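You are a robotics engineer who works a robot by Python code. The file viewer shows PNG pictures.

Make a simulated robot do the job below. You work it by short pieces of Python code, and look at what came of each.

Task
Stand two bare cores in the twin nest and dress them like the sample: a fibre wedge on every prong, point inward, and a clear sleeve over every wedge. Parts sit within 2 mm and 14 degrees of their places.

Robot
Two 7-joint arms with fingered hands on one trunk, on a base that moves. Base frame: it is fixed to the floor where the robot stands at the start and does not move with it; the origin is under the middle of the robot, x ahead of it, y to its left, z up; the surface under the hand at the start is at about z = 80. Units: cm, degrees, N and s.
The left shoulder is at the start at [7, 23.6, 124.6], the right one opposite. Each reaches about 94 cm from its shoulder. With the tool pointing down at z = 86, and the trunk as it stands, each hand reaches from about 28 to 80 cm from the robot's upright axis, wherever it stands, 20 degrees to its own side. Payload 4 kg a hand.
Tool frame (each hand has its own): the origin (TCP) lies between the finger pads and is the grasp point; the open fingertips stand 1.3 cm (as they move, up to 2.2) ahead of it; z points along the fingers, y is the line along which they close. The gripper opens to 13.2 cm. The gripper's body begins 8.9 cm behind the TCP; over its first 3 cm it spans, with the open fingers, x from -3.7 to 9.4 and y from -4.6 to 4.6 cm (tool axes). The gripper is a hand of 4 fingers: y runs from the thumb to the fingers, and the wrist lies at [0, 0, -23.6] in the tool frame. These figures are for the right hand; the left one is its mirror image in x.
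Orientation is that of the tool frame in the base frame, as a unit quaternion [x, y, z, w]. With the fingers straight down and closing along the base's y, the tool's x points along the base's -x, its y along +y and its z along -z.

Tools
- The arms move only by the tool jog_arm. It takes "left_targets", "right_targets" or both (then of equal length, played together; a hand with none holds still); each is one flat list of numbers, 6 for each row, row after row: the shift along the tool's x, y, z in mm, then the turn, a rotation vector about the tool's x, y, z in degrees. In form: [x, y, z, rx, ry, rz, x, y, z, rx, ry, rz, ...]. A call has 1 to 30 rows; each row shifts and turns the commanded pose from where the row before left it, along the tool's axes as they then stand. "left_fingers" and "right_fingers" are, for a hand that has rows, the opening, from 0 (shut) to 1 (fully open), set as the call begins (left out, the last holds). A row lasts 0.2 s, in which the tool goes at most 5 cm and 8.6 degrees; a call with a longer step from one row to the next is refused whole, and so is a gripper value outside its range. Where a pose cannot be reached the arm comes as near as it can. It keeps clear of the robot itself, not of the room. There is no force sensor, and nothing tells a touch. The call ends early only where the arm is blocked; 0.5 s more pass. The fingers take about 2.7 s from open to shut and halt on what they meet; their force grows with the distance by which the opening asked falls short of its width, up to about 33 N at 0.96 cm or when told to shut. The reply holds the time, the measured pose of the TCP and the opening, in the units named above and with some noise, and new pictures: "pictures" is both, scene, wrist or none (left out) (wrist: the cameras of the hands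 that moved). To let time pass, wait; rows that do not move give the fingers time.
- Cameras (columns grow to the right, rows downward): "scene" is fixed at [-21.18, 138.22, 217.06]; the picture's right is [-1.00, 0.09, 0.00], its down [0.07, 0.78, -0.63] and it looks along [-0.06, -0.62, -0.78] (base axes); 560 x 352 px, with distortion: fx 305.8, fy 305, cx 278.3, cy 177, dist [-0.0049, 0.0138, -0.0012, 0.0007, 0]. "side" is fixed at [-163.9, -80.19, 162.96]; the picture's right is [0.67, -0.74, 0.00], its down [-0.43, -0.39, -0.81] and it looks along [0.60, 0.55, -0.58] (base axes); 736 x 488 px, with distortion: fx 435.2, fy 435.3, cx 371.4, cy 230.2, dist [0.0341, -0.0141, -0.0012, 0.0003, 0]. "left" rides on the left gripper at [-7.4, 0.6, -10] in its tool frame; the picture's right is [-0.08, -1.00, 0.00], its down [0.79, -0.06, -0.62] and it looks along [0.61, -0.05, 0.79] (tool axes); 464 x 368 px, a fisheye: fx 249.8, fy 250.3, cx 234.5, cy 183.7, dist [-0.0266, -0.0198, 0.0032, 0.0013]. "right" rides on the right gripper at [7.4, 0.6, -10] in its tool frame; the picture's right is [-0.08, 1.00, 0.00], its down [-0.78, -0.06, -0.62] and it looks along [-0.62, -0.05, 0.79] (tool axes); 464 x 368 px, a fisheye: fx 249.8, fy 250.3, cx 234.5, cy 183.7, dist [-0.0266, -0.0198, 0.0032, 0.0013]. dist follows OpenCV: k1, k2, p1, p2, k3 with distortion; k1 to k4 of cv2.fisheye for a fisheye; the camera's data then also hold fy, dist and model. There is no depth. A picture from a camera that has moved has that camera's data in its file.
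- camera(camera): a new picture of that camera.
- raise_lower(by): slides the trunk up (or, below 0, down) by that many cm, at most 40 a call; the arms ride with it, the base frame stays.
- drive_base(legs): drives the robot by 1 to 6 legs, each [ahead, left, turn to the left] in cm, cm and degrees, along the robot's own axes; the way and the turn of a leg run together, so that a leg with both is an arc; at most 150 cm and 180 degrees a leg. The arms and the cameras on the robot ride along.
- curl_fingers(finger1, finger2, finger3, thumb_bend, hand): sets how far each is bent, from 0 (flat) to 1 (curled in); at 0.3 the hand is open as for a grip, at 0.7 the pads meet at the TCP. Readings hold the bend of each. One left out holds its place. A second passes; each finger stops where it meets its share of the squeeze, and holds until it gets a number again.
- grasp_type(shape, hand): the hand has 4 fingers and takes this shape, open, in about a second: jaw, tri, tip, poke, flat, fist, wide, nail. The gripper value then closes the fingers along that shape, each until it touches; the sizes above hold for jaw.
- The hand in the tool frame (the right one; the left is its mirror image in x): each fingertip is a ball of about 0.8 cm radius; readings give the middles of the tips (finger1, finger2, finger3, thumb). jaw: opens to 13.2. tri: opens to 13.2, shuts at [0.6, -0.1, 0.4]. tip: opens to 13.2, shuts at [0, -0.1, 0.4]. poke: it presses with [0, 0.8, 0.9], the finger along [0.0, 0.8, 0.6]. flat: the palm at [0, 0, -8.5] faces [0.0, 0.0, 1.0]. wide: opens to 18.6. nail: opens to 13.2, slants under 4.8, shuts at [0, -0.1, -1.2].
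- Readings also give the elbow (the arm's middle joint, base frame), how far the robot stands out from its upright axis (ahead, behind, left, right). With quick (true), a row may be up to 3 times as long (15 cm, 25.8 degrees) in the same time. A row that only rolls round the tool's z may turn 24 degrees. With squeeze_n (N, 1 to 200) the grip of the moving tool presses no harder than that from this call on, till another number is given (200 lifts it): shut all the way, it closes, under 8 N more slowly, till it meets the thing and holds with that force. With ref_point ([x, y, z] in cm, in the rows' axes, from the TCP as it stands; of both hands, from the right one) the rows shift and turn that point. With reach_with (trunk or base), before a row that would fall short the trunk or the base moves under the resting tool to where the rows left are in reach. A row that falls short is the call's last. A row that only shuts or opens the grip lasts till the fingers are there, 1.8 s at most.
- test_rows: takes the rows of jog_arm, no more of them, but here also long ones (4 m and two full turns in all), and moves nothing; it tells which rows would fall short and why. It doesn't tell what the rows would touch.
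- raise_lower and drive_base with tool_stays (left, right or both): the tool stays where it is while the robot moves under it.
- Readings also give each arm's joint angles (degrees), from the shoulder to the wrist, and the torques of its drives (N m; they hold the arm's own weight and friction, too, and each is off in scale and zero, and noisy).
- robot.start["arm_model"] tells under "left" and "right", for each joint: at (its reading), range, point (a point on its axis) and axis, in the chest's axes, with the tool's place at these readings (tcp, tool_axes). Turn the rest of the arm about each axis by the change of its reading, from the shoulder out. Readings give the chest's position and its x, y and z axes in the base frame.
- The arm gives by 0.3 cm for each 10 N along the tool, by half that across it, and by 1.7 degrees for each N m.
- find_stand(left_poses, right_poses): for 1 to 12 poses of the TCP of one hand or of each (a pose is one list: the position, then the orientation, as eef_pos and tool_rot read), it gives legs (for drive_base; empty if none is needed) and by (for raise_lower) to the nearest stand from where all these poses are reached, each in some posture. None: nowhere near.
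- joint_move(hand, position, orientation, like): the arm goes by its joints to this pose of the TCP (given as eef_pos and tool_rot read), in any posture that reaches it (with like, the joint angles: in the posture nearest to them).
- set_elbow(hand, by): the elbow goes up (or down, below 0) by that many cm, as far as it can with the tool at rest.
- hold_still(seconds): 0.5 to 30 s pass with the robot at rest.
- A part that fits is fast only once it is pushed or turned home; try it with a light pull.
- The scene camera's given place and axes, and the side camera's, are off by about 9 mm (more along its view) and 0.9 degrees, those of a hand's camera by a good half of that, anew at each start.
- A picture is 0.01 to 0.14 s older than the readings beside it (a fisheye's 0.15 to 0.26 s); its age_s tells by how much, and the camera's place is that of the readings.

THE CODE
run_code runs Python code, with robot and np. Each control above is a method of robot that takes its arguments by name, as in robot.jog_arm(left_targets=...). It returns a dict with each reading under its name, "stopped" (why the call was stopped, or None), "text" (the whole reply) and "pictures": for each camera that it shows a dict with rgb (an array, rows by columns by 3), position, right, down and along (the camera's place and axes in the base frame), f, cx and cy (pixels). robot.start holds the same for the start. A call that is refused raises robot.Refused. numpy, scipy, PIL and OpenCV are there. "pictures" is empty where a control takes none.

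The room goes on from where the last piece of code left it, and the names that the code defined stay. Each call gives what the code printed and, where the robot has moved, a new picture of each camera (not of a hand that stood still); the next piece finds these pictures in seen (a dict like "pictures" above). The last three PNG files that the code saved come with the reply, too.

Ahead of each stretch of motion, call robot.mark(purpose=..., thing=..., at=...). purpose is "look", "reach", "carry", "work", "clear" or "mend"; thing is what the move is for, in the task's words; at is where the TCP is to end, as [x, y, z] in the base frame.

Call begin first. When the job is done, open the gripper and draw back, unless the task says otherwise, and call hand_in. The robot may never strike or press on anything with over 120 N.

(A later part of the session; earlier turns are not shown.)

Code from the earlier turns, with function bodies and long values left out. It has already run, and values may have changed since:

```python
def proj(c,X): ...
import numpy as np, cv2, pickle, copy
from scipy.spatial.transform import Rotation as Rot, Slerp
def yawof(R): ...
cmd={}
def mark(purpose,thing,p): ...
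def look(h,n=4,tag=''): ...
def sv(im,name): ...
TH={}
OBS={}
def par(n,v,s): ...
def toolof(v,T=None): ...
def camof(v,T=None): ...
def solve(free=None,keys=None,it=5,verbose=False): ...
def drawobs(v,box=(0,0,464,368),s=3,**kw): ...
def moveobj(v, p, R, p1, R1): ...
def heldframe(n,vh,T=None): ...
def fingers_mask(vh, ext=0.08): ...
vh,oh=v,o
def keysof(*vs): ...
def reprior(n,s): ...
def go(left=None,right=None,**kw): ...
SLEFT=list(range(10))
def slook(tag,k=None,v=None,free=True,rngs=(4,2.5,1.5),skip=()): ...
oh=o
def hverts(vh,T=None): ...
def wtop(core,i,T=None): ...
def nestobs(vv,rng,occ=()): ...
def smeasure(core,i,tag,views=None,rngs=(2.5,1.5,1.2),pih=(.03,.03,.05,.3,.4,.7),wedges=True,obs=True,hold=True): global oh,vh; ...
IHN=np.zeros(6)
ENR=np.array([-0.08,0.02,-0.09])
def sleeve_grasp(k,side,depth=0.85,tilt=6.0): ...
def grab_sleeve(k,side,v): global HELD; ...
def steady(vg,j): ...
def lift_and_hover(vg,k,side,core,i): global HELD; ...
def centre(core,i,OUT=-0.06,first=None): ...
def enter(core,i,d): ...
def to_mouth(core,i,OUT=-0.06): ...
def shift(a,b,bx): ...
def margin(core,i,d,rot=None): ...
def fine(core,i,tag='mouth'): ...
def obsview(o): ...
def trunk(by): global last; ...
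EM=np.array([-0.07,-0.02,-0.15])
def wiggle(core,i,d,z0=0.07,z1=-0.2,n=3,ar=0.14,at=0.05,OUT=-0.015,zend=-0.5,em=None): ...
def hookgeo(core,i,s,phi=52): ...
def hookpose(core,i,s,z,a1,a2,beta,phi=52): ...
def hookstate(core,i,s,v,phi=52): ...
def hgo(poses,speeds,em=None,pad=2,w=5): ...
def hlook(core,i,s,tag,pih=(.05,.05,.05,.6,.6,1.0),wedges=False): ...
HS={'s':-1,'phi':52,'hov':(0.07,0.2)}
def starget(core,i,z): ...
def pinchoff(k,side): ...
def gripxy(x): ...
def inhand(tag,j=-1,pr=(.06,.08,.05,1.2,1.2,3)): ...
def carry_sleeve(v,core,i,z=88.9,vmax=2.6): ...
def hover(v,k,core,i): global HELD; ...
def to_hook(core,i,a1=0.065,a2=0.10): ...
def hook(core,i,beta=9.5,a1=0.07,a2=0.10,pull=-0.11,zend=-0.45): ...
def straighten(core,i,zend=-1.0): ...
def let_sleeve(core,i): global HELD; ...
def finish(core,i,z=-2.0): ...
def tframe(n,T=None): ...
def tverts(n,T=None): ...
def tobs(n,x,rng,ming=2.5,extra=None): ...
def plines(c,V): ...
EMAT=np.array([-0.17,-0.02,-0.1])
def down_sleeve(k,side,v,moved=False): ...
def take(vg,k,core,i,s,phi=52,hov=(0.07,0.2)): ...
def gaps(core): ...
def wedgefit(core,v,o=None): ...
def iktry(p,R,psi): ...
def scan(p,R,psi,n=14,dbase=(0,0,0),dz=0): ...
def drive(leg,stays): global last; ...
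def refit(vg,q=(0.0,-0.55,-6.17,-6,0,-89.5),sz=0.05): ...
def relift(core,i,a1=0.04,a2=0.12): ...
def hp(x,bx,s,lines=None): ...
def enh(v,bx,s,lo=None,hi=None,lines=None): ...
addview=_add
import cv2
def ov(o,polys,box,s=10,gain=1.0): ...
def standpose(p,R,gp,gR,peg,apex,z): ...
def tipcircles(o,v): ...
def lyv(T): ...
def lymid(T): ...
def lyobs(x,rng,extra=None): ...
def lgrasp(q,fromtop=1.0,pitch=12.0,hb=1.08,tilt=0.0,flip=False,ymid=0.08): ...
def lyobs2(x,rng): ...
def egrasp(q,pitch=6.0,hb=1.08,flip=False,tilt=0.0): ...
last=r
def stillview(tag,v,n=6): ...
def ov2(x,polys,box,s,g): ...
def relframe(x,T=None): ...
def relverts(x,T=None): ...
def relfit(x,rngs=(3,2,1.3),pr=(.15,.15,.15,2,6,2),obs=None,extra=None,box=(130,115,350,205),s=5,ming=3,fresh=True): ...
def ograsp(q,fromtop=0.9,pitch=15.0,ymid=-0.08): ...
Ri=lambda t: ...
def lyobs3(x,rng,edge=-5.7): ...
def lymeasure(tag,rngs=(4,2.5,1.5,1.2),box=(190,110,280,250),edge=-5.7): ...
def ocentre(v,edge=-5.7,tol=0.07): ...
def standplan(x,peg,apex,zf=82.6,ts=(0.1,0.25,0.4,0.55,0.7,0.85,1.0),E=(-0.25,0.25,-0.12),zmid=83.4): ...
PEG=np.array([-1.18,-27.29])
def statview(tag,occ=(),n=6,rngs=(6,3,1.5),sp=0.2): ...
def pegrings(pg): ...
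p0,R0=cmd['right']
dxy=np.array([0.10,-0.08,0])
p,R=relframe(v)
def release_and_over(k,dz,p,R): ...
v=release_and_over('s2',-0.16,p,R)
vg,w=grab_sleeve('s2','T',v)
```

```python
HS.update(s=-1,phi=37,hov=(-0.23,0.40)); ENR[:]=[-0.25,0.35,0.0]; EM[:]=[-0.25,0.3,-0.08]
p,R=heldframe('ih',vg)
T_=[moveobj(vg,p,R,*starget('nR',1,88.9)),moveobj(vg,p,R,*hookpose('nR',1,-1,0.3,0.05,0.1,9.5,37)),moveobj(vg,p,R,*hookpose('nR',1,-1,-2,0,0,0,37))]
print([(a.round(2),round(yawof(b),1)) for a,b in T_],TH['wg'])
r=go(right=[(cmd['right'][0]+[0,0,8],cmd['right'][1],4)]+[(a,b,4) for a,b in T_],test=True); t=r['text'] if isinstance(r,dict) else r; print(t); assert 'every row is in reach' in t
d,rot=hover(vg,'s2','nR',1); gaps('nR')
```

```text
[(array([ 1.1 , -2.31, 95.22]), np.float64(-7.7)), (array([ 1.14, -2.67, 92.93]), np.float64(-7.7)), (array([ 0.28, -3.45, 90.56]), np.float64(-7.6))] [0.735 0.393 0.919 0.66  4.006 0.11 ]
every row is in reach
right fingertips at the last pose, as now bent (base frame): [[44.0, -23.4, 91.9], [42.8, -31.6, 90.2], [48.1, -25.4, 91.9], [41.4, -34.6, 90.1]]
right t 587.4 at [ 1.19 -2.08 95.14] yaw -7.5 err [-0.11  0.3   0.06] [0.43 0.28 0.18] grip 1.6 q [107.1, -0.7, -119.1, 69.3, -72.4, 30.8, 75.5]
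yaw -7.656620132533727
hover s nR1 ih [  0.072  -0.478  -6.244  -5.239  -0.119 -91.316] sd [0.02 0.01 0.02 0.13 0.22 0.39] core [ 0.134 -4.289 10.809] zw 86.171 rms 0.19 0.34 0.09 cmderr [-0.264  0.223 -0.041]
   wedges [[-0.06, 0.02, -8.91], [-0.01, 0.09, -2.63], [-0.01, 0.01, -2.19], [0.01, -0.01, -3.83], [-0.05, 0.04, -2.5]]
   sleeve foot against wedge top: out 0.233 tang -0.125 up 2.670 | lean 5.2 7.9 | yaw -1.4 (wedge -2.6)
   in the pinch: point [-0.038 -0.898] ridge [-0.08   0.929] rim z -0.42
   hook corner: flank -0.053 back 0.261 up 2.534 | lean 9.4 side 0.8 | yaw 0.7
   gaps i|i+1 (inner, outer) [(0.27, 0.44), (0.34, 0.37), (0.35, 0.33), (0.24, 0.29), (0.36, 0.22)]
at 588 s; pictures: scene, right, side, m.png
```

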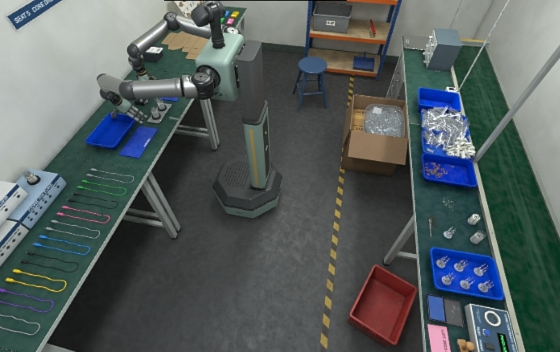

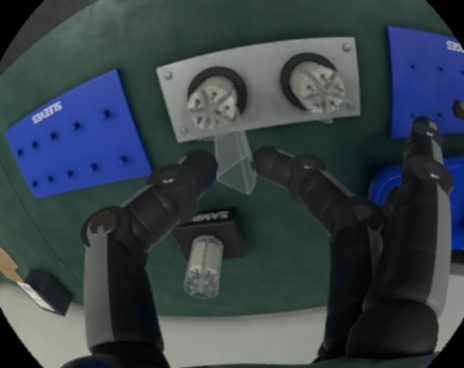

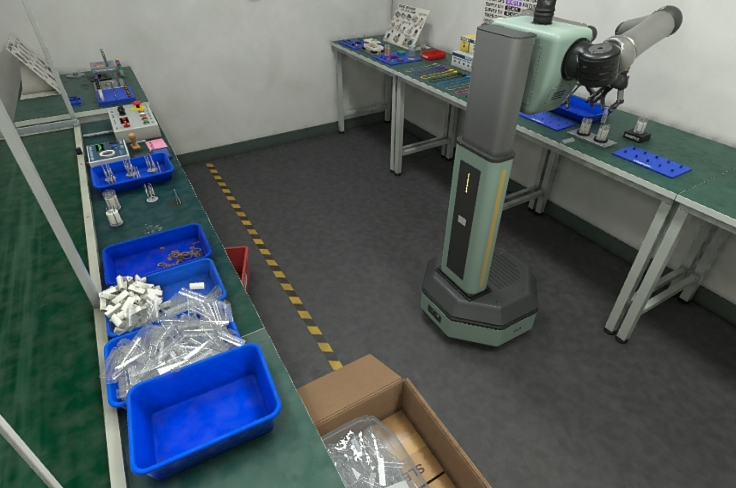

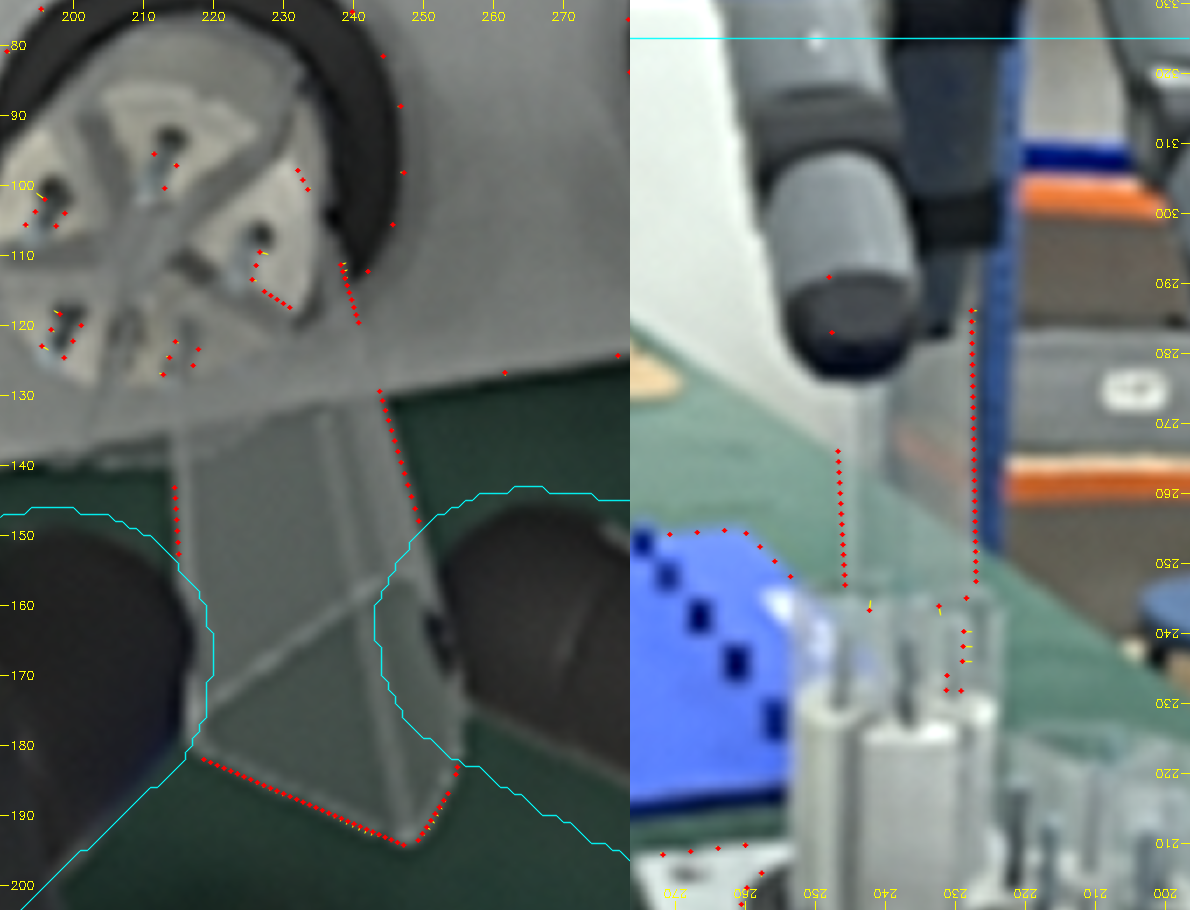

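```python
EM[:]=[-0.26,0.26,-0.08]
to_hook('nR',1,0.09,0.13); gaps('nR')
```

```text
right t 590.1 at [ 1.18 -2.24 92.94] yaw -7.8 err [-0.21  0.38  0.03] [0.27 0.33 0.58] grip 1.6 q [104.6, -0.8, -119.7, 67.9, -71.3, 29.9, 75.3]
lean nR1 ih [  0.048  -0.467  -6.19   -5.083  -0.325 -90.916] sd [0.02 0.01 0.03 0.13 0.25 0.37] core [ 0.128 -4.309 10.793] zw 86.172 rms 0.21 0.65 0.18 cmderr [-0.274  0.296 -0.036]
   wedges [[-0.06, 0.02, -8.91], [0.01, 0.11, -2.03], [-0.01, 0.01, -2.19], [0.01, -0.01, -3.83], [-0.05, 0.04, -2.5]]
   sleeve foot against wedge top: out 0.123 tang -0.134 up 0.560 | lean 5.6 7.4 | yaw -1.4 (wedge -2.0)
   j1 torque 33.08
   hook corner: flank 0.029 back 0.155 up 0.420 | lean 8.9 side 2.5 | yaw 0.2
   gaps i|i+1 (inner, outer) [(0.27, 0.45), (0.38, 0.39), (0.35, 0.33), (0.24, 0.29), (0.36, 0.22)]
at 590 s; pictures: scene, right, side, m.png
```

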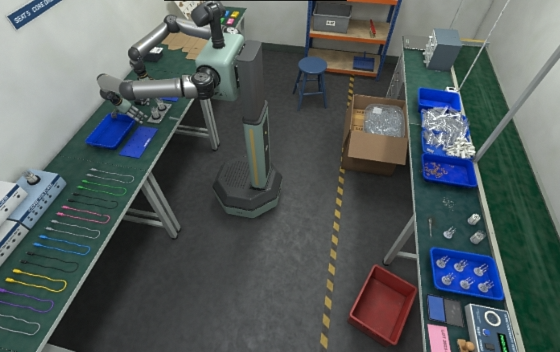

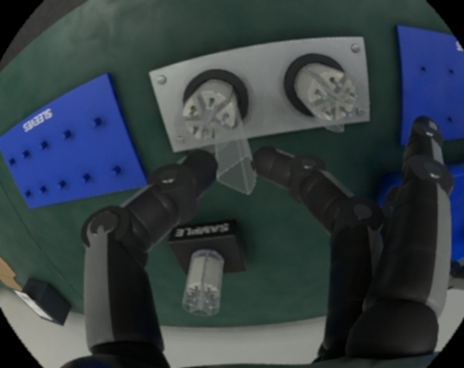

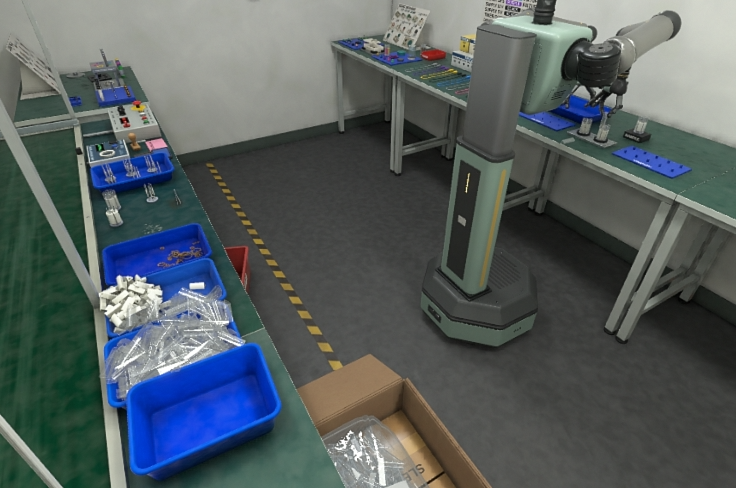

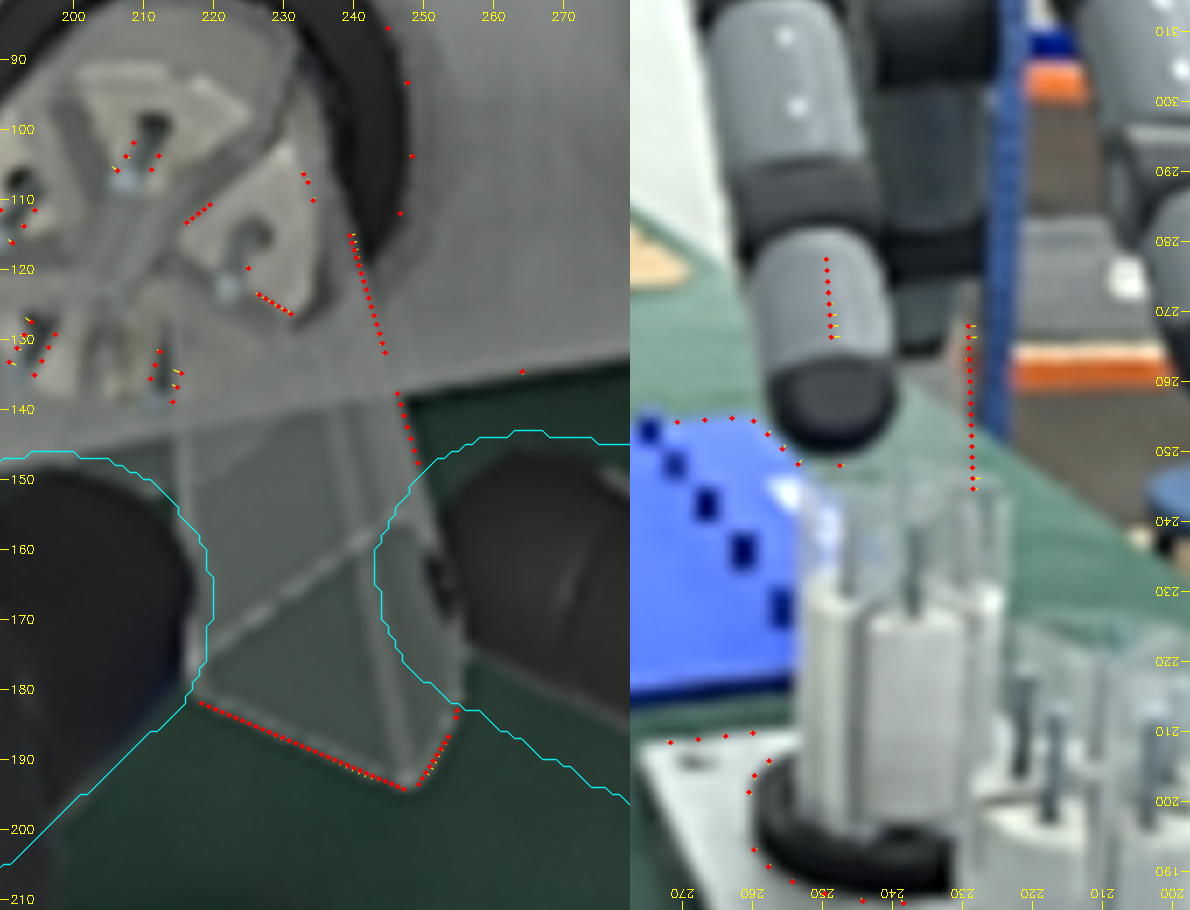

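```python
TH['ih'][:]=[0.065,-0.474,-6.225,-5.18,-0.18,-91.2]; hookstate('nR',1,-1,vh,37)
d,ok=hook('nR',1,a1=0.09,a2=0.13); print(ok)
```

```text
hook corner: flank 0.049 back 0.147 up 0.382 | lean 9.4 side 0.0 | yaw -0.1
right t 592.6 at [ 0.89 -2.44 92.15] yaw -7.9 err [-0.26  0.25  0.06] [0.24 0.16 0.41] grip 1.61 q [103.8, -0.5, -119.7, 68.4, -70.9, 29.0, 75.7]
hooked core moved [ 0.03   0.022 -0.145] cmderr [-0.223  0.253  0.013]
   sleeve foot against wedge top: out -0.049 tang 0.089 up -0.237 | lean 6.0 7.6 | yaw -1.5 (wedge -2.0)
   moved in the fingers: top [-0.15  0.04  0.33] foot [ 0.18 -0.07  0.31] ih change [ 0.15 -0.06  0.33 -0.58 -2.93 -1.43]
   rim [ 0.   -0.07  0.14 -0.7  -0.   -1.24] torque change [-1.98 -0.17 -0.62  0.21  0.05 -0.06 -0.01]
   hook corner: flank -0.038 back -0.070 up -0.383 | lean 9.6 side -0.1 | yaw 0.0
False
at 593 s; pictures: scene, right, side, m.png
```

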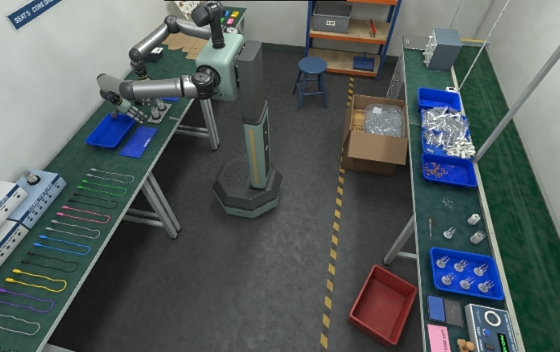

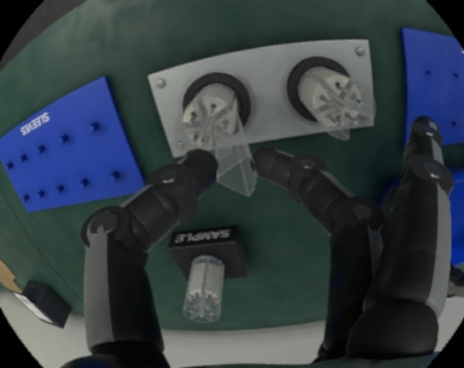

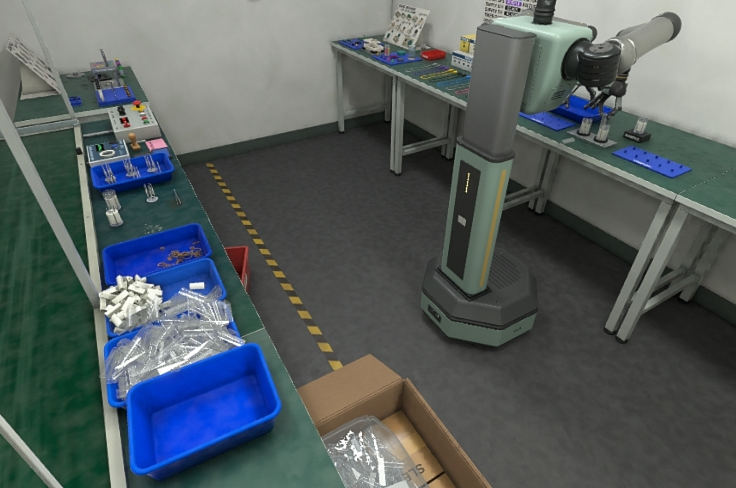

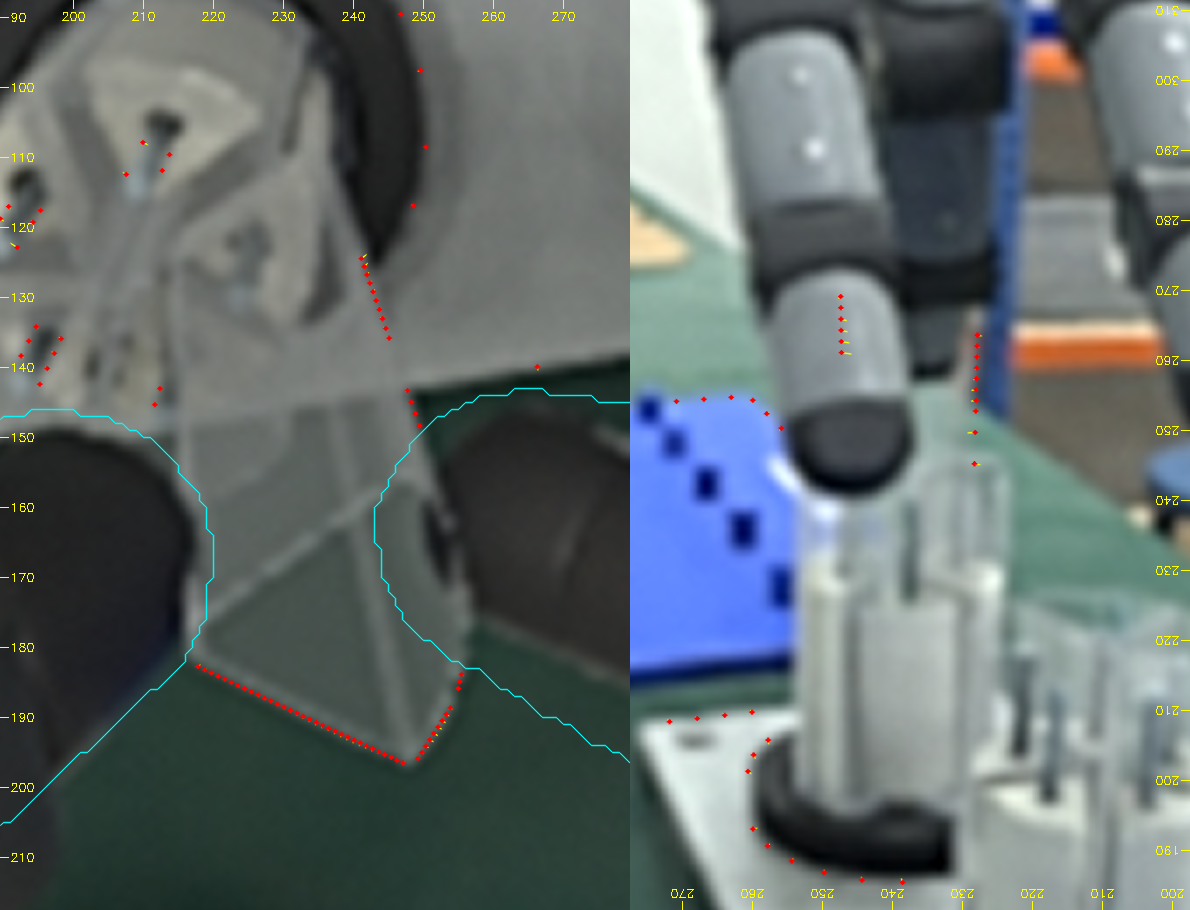

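```python
vhook=vh
o=look('left',24,tag='obs chk'); obsview(o); nestobs(o,1.5,[hverts(vh)]); solve(['v%d'%o['id']],keysof(o))
for kk in keysof(o): OBS.pop(kk)
v=stillview('chk',vh,24)
V=hverts(vh); W1=wtop('nR',1)
def ov3(x,polys,box,s,lo,hi,flip=False):
    im=x['rgbf'][box[1]:box[3],box[0]:box[2]].astype(np.float32); im=cv2.resize(im,None,fx=s,fy=s,interpolation=cv2.INTER_CUBIC); im=im+1.2*(im-cv2.GaussianBlur(im,(0,0),1.3*s))
    A=np.clip((im-lo)/(hi-lo)*255,0,255).astype(np.uint8); B=A.copy()
    for P_,col in polys:
        u=(proj(camof(x),P_)-[box[0],box[1]]+0.5)*s; cv2.polylines(B,[u.round().astype(np.int32)],True,col,1,cv2.LINE_AA)
    if flip: A=A[::-1,::-1]; B=B[::-1,::-1]
    return np.hstack([A,B])
RED,GRN=(255,0,0),(0,200,255)
sv(ov3(v,[(V[:7],RED),(W1,GRN)],(205,88,253,145),14,50,160),'a.png')
sv(ov3(o,[(V[:7],RED),(W1,GRN)],(222,195,256,250),16,70,240,True),'b.png')
print(TH['ih'],IHN)
```

```text
[  0.065  -0.474  -6.225  -5.18   -0.18  -91.2  ] [  0.214  -0.53   -5.894  -5.756  -3.113 -92.63 ]
at 593 s; pictures: a.png, b.png
```

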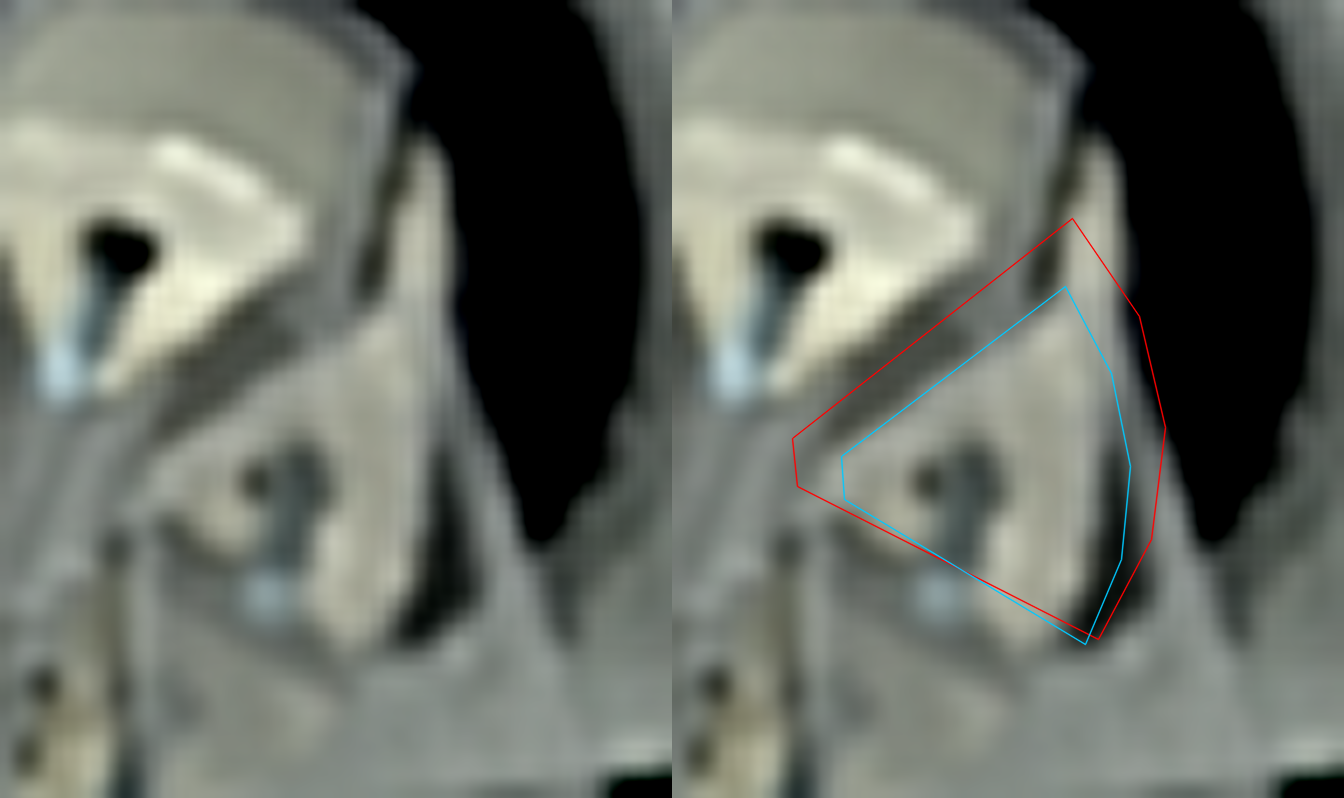

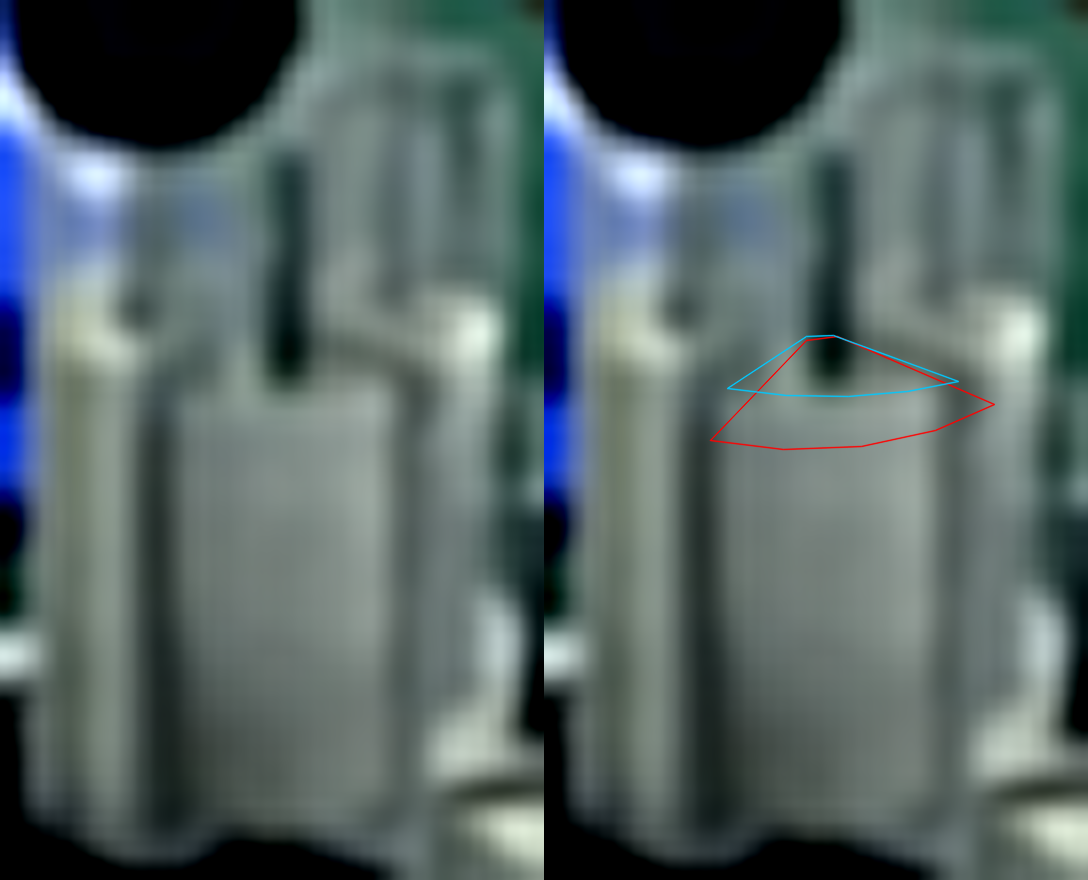

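```python
cand=[k for k,x in globals().items() if isinstance(x,(list,dict)) and len(x)>100 and k not in('LOG','TH','SD','OBS')]; print(cand)
VW=None
for k in cand:
    x=globals()[k]; e=(list(x.values()) if isinstance(x,dict) else x)[-1]
    if isinstance(e,dict) and 'tag' in e: VW=list(x.values()) if isinstance(x,dict) else x; print(k)
print([(x['id'],x['tag']) for x in VW[-12:]])
g=lambda t:[x for x in VW if x['tag']==t][-1]
ims=[]
for t in('hover s nR1','lean nR1'):
    x=g(t); u=proj(camof(x),wtop('nR',1).mean(0)).round().astype(int); ims.append(ov3(x,[(wtop('nR',1),GRN)],(u[0]-22,u[1]-22,u[0]+22,u[1]+22),14,50,170))
sv(np.vstack(ims),'a.png')
```

```text
['__builtins__', 'VIEWS', 'PR', 'keep', 'res', 'VL']
VIEWS
VL
[(436, 'pre s2'), (437, 'at s2'), (438, 'at s2'), (439, 'grip s2'), (440, 'hover s nR1'), (441, 'obs hover s nR1'), (442, 'lean nR1'), (443, 'obs lean nR1'), (444, 'hooked'), (445, 'obs hooked'), (446, 'obs chk'), (447, 'chk')]
at 593 s; pictures: a.png
```

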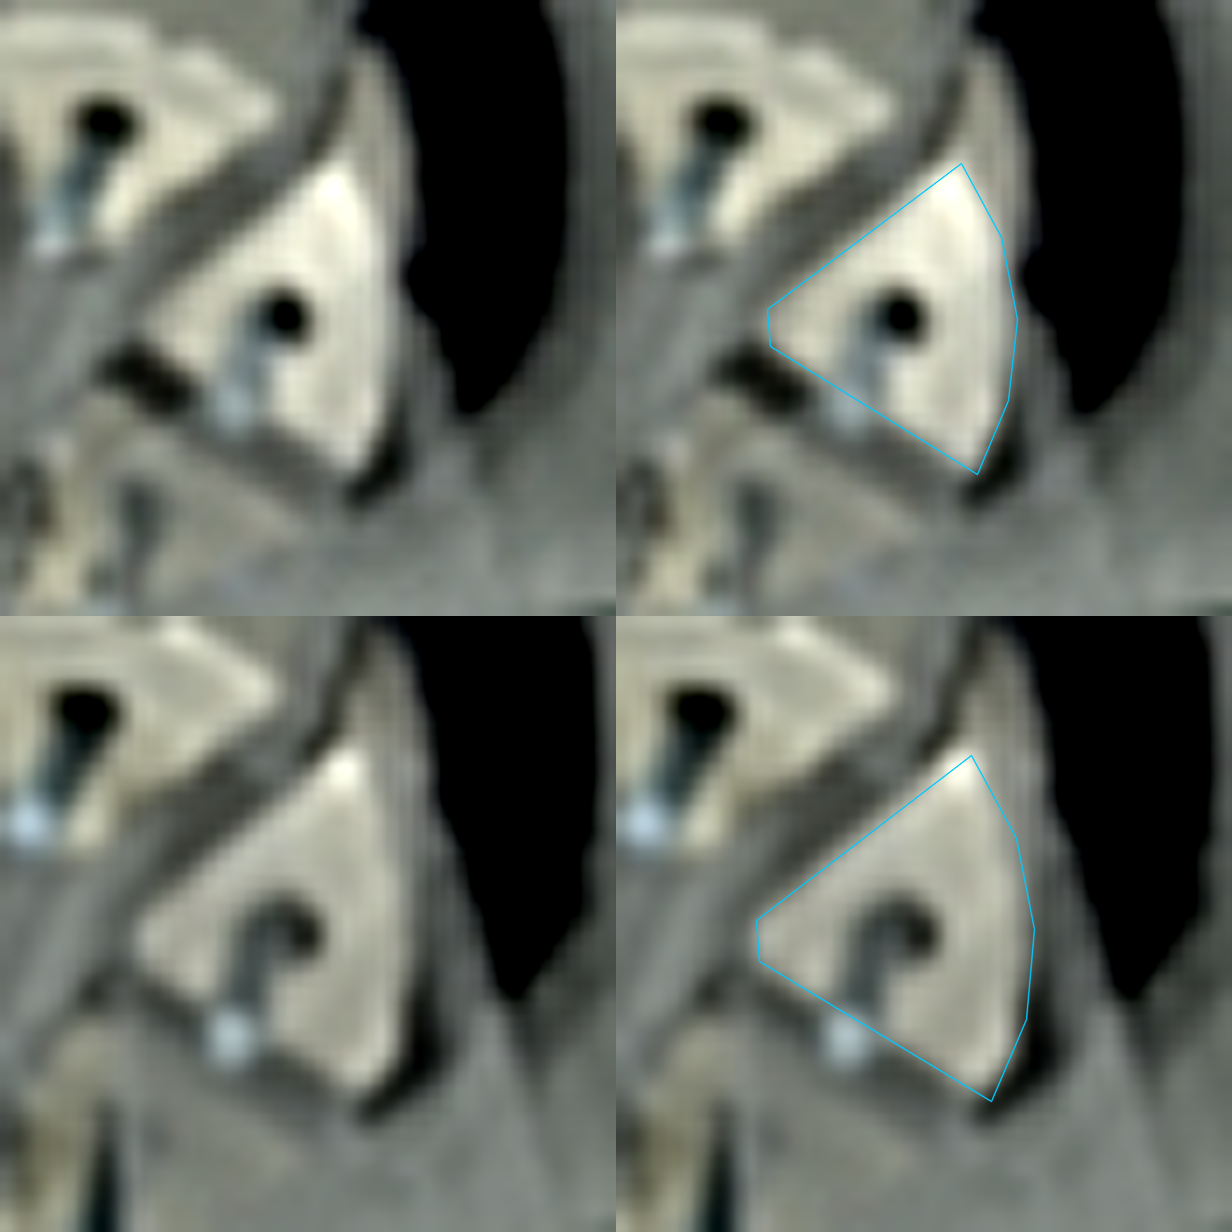

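```python
_fm0=fingers_mask
def fingers_mask(vh_,m=0.15):
    f0=_fm0(vh_,m); pt,Rt=toolof(vh_); tips_=np.array(vh_['read']['right_fingertips'])
    C_=np.array([pt+Rt@(tips_[j]*(1-a)+a*np.array([tips_[j][0],4.0,-9.0])) for j in(0,2) for a in np.linspace(0,1,14)])
    def f(X,uv,c):
        m_=f0(X,uv,c); d=X-c['position']; L=np.linalg.norm(d,axis=1); d=d/L[:,None]; w=C_-c['position']; s=d@w.T
        dist=np.sqrt(np.maximum((w**2).sum(1)[None]-s**2,0)); return m_|((dist<1.25)&(s<L[:,None])&(s>0)).any(1)
    return f
p0,R0=cmd['right']; mark('mend','clear sleeve',p0+[0,0,0.7])
go(right=[(p0+[0,0,0.65],R0,0.3)],ease=False,pad=2)
TH['ih'][:]=[0.16,-0.52,-5.98,-5.7,-2.0,-92.5]; TH['qnR1'][:]=[0.02,-0.05,-10]
v=look('right',16,tag='again'); o=look('left',16,tag='obs again')
smeasure('nR',1,'again',views=(v,o),pih=(.12,.1,.12,1.2,1.8,1.5),wedges=True); gripxy(vh); hookstate('nR',1,-1,vh,37); gaps('nR'); print(last['right_joint torques'])
V=hverts(vh); u=proj(camof(vh),wtop('nR',1).mean(0)).round().astype(int)
sv(ov3(vh,[(V[:7],RED),(wtop('nR',1),GRN)],(u[0]-22,u[1]-24,u[0]+22,u[1]+26),14,50,170),'a.png')
sv(ov3(oh,[(V[:7],RED),(V[7:],RED),(wtop('nR',1),GRN)],(220,212,256,290),12,60,240,True),'b.png')
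```

```text
right t 594.2 at [ 1.   -2.34 92.88] yaw -7.9 err [-0.14  0.35  0.14] [0.24 0.16 0.41] grip 1.61 q [104.4, -0.3, -119.4, 68.6, -71.4, 29.3, 75.5]
again ih [  0.231  -0.363  -6.047  -4.145  -2.496 -92.869] sd [0.05 0.02 0.05 0.21 0.69 0.5 ] core [ 0.124 -4.28  10.572] zw 86.161 rms 0.25 0.46 0.28 cmderr [-0.184  0.233 -0.072]
   wedges [[-0.06, 0.02, -8.91], [-0.04, 0.0, -8.1], [-0.01, 0.01, -2.19], [0.01, -0.01, -3.83], [-0.05, 0.04, -2.5]]
   sleeve foot against wedge top: out 0.163 tang -0.197 up 0.494 | lean 3.6 6.6 | yaw -3.1 (wedge -8.1)
   in the pinch: point [ 0.06  -0.906] ridge [-0.028  0.917] rim z -0.62
   hook corner: flank -0.012 back 0.268 up 0.393 | lean 7.3 side 1.7 | yaw 3.4
   gaps i|i+1 (inner, outer) [(0.29, 0.32), (0.23, 0.39), (0.35, 0.33), (0.24, 0.29), (0.36, 0.22)]
[31.71, 1.19, 6.26, -3.58, -0.13, 0.2, 0.05]
at 596 s; pictures: scene, right, side, m.png, a.png, b.png
```

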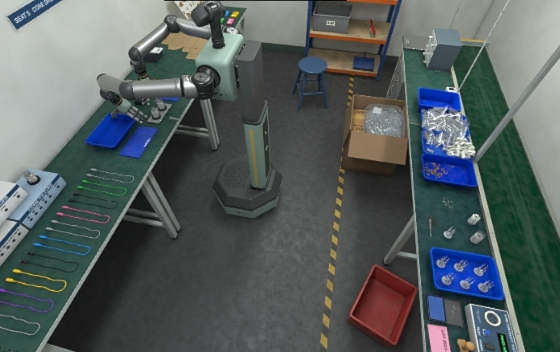

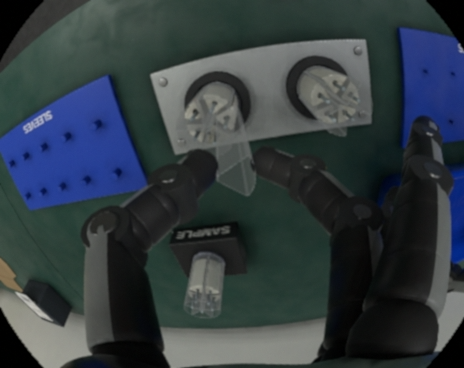

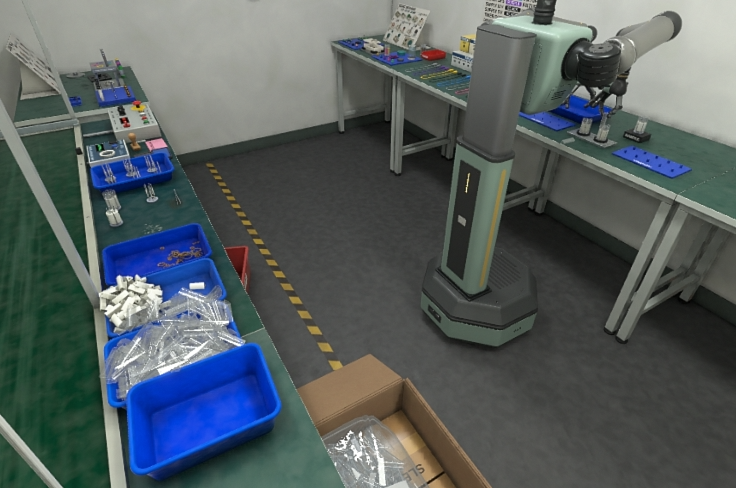

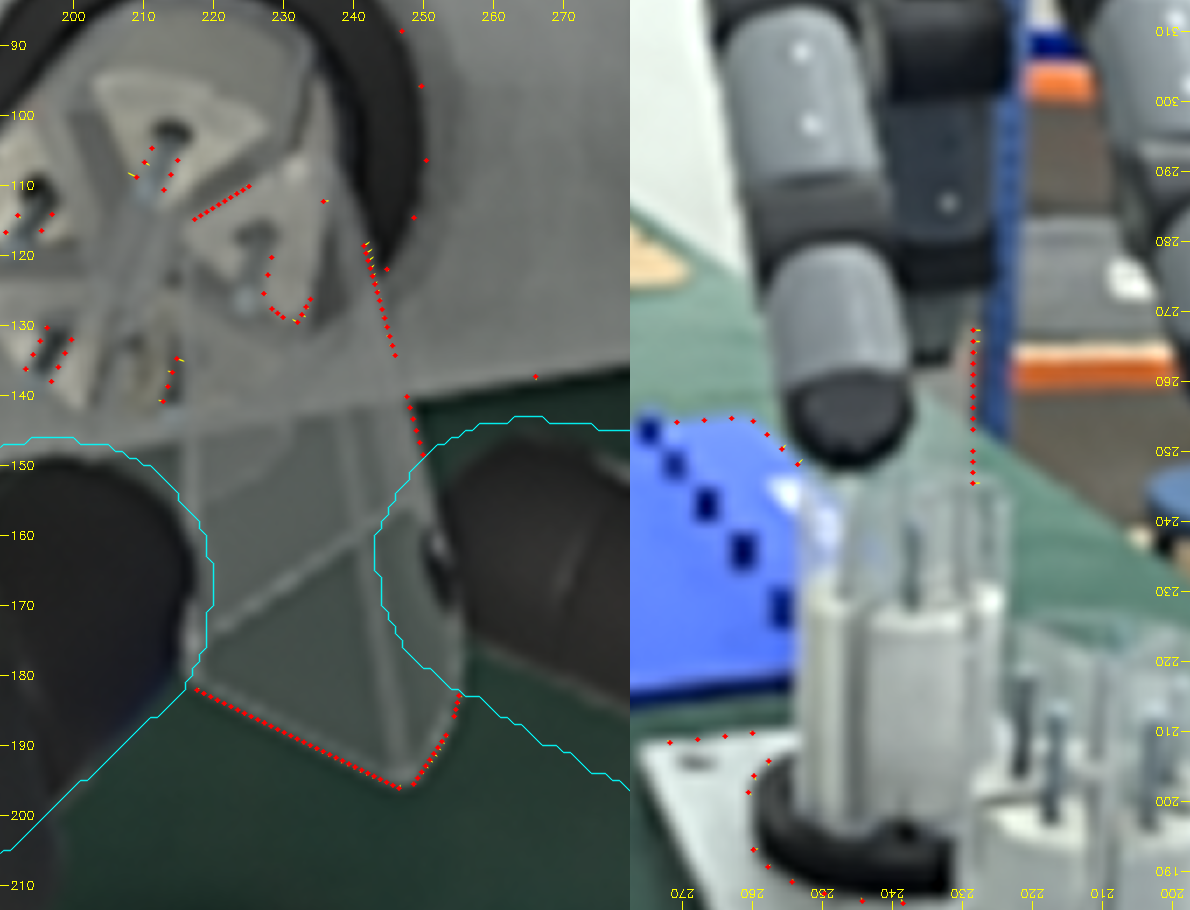

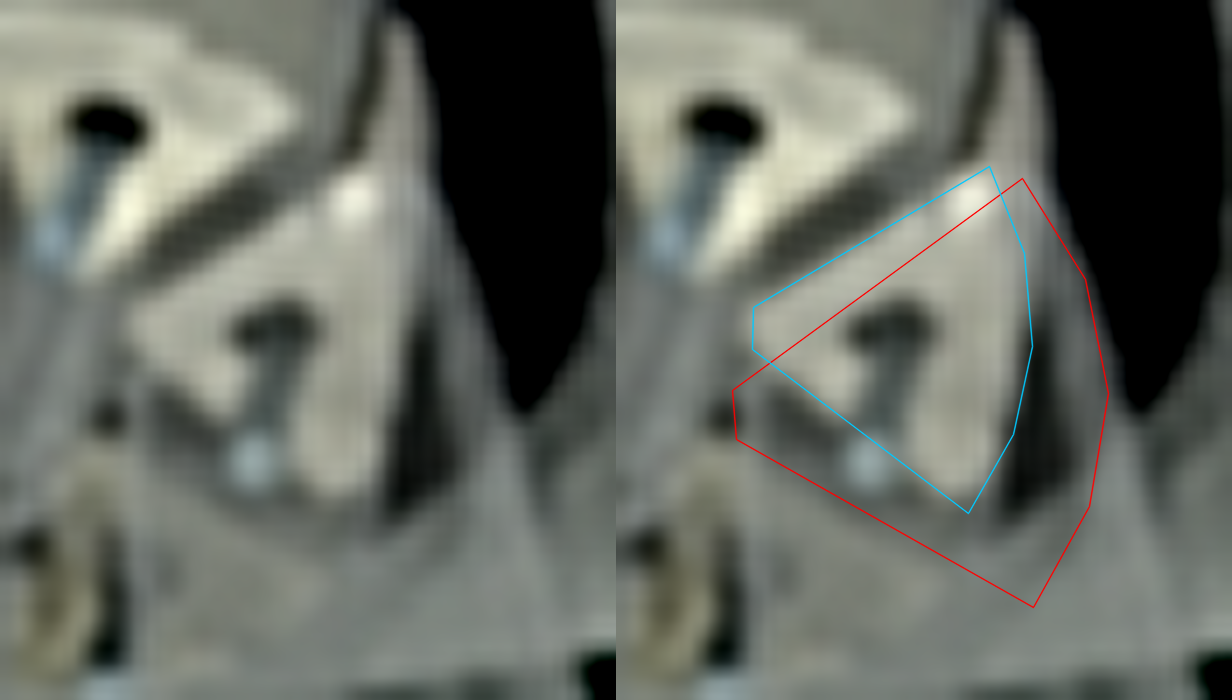

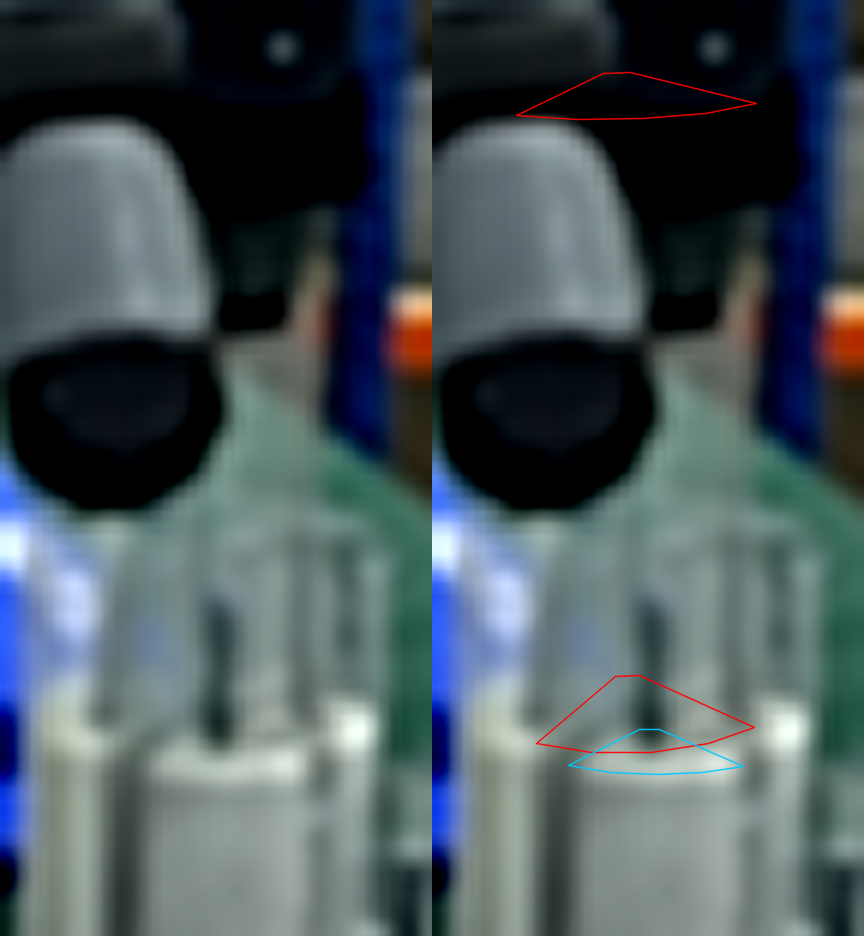

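```python
TH['qnR1'][2]=-8.8; HS.update(s=-1,phi=45); EM[:]=[-0.25,0.26,-0.04]
mark('carry','clear sleeve',cmd['right'][0]-[0,0,2.4])
hgo([hookpose('nR',1,-1,0.27,0.05,0.07,9.5,45)],[0.15],em=EM,pad=2,w=2)
v=look('right',16,tag='lean2'); o=look('left',16,tag='obs lean2')
smeasure('nR',1,'lean2',views=(v,o),pih=(.06,.05,.04,.5,.8,1.0),wedges=True); gripxy(vh); hookstate('nR',1,-1,vh,45); gaps('nR'); print(last['right_joint torques'],last['right_joint angles'])
V=hverts(vh); u=proj(camof(vh),wtop('nR',1).mean(0)).round().astype(int)
sv(ov3(vh,[(V[:7],RED),(wtop('nR',1),GRN)],(u[0]-22,u[1]-24,u[0]+22,u[1]+26),14,50,170),'a.png')
sv(ov3(oh,[(V[:7],RED),(V[7:],RED),(wtop('nR',1),GRN)],(220,212,256,262),16,60,240,True),'b.png')
```

```text
right t 596.7 at [ 1.33 -2.71 92.72] yaw -11.9 err [-0.15  0.24  0.11] [0.14 0.19 0.4 ] grip 1.61 q [103.1, -1.7, -120.3, 62.9, -73.0, 33.7, 75.0]
lean2 ih [  0.229  -0.368  -6.069  -4.22   -2.248 -93.234] sd [0.04 0.02 0.03 0.18 0.41 0.43] core [ 0.134 -4.283 10.632] zw 86.170 rms 0.23 0.48 0.18 cmderr [-0.159  0.256 -0.084]
   wedges [[-0.06, 0.02, -8.91], [-0.04, 0.01, -8.7], [-0.01, 0.01, -2.19], [0.01, -0.01, -3.83], [-0.05, 0.04, -2.5]]
   sleeve foot against wedge top: out 0.013 tang -0.204 up 0.348 | lean 7.2 6.5 | yaw -7.5 (wedge -8.7)
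   in the pinch: point [ 0.046 -0.902] ridge [-0.054  0.92 ] rim z -0.60
   hook corner: flank 0.149 back 0.082 up 0.193 | lean 9.6 side 0.1 | yaw -0.5
   gaps i|i+1 (inner, outer) [(0.3, 0.33), (0.23, 0.41), (0.35, 0.33), (0.24, 0.29), (0.36, 0.22)]
[33.02, 1.5, 6.24, -3.28, -0.17, 0.17, 0.07] [103.1, -1.7, -120.3, 62.9, -73.0, 33.7, 75.0]
at 597 s; pictures: scene, right, side, m.png, a.png, b.png
```

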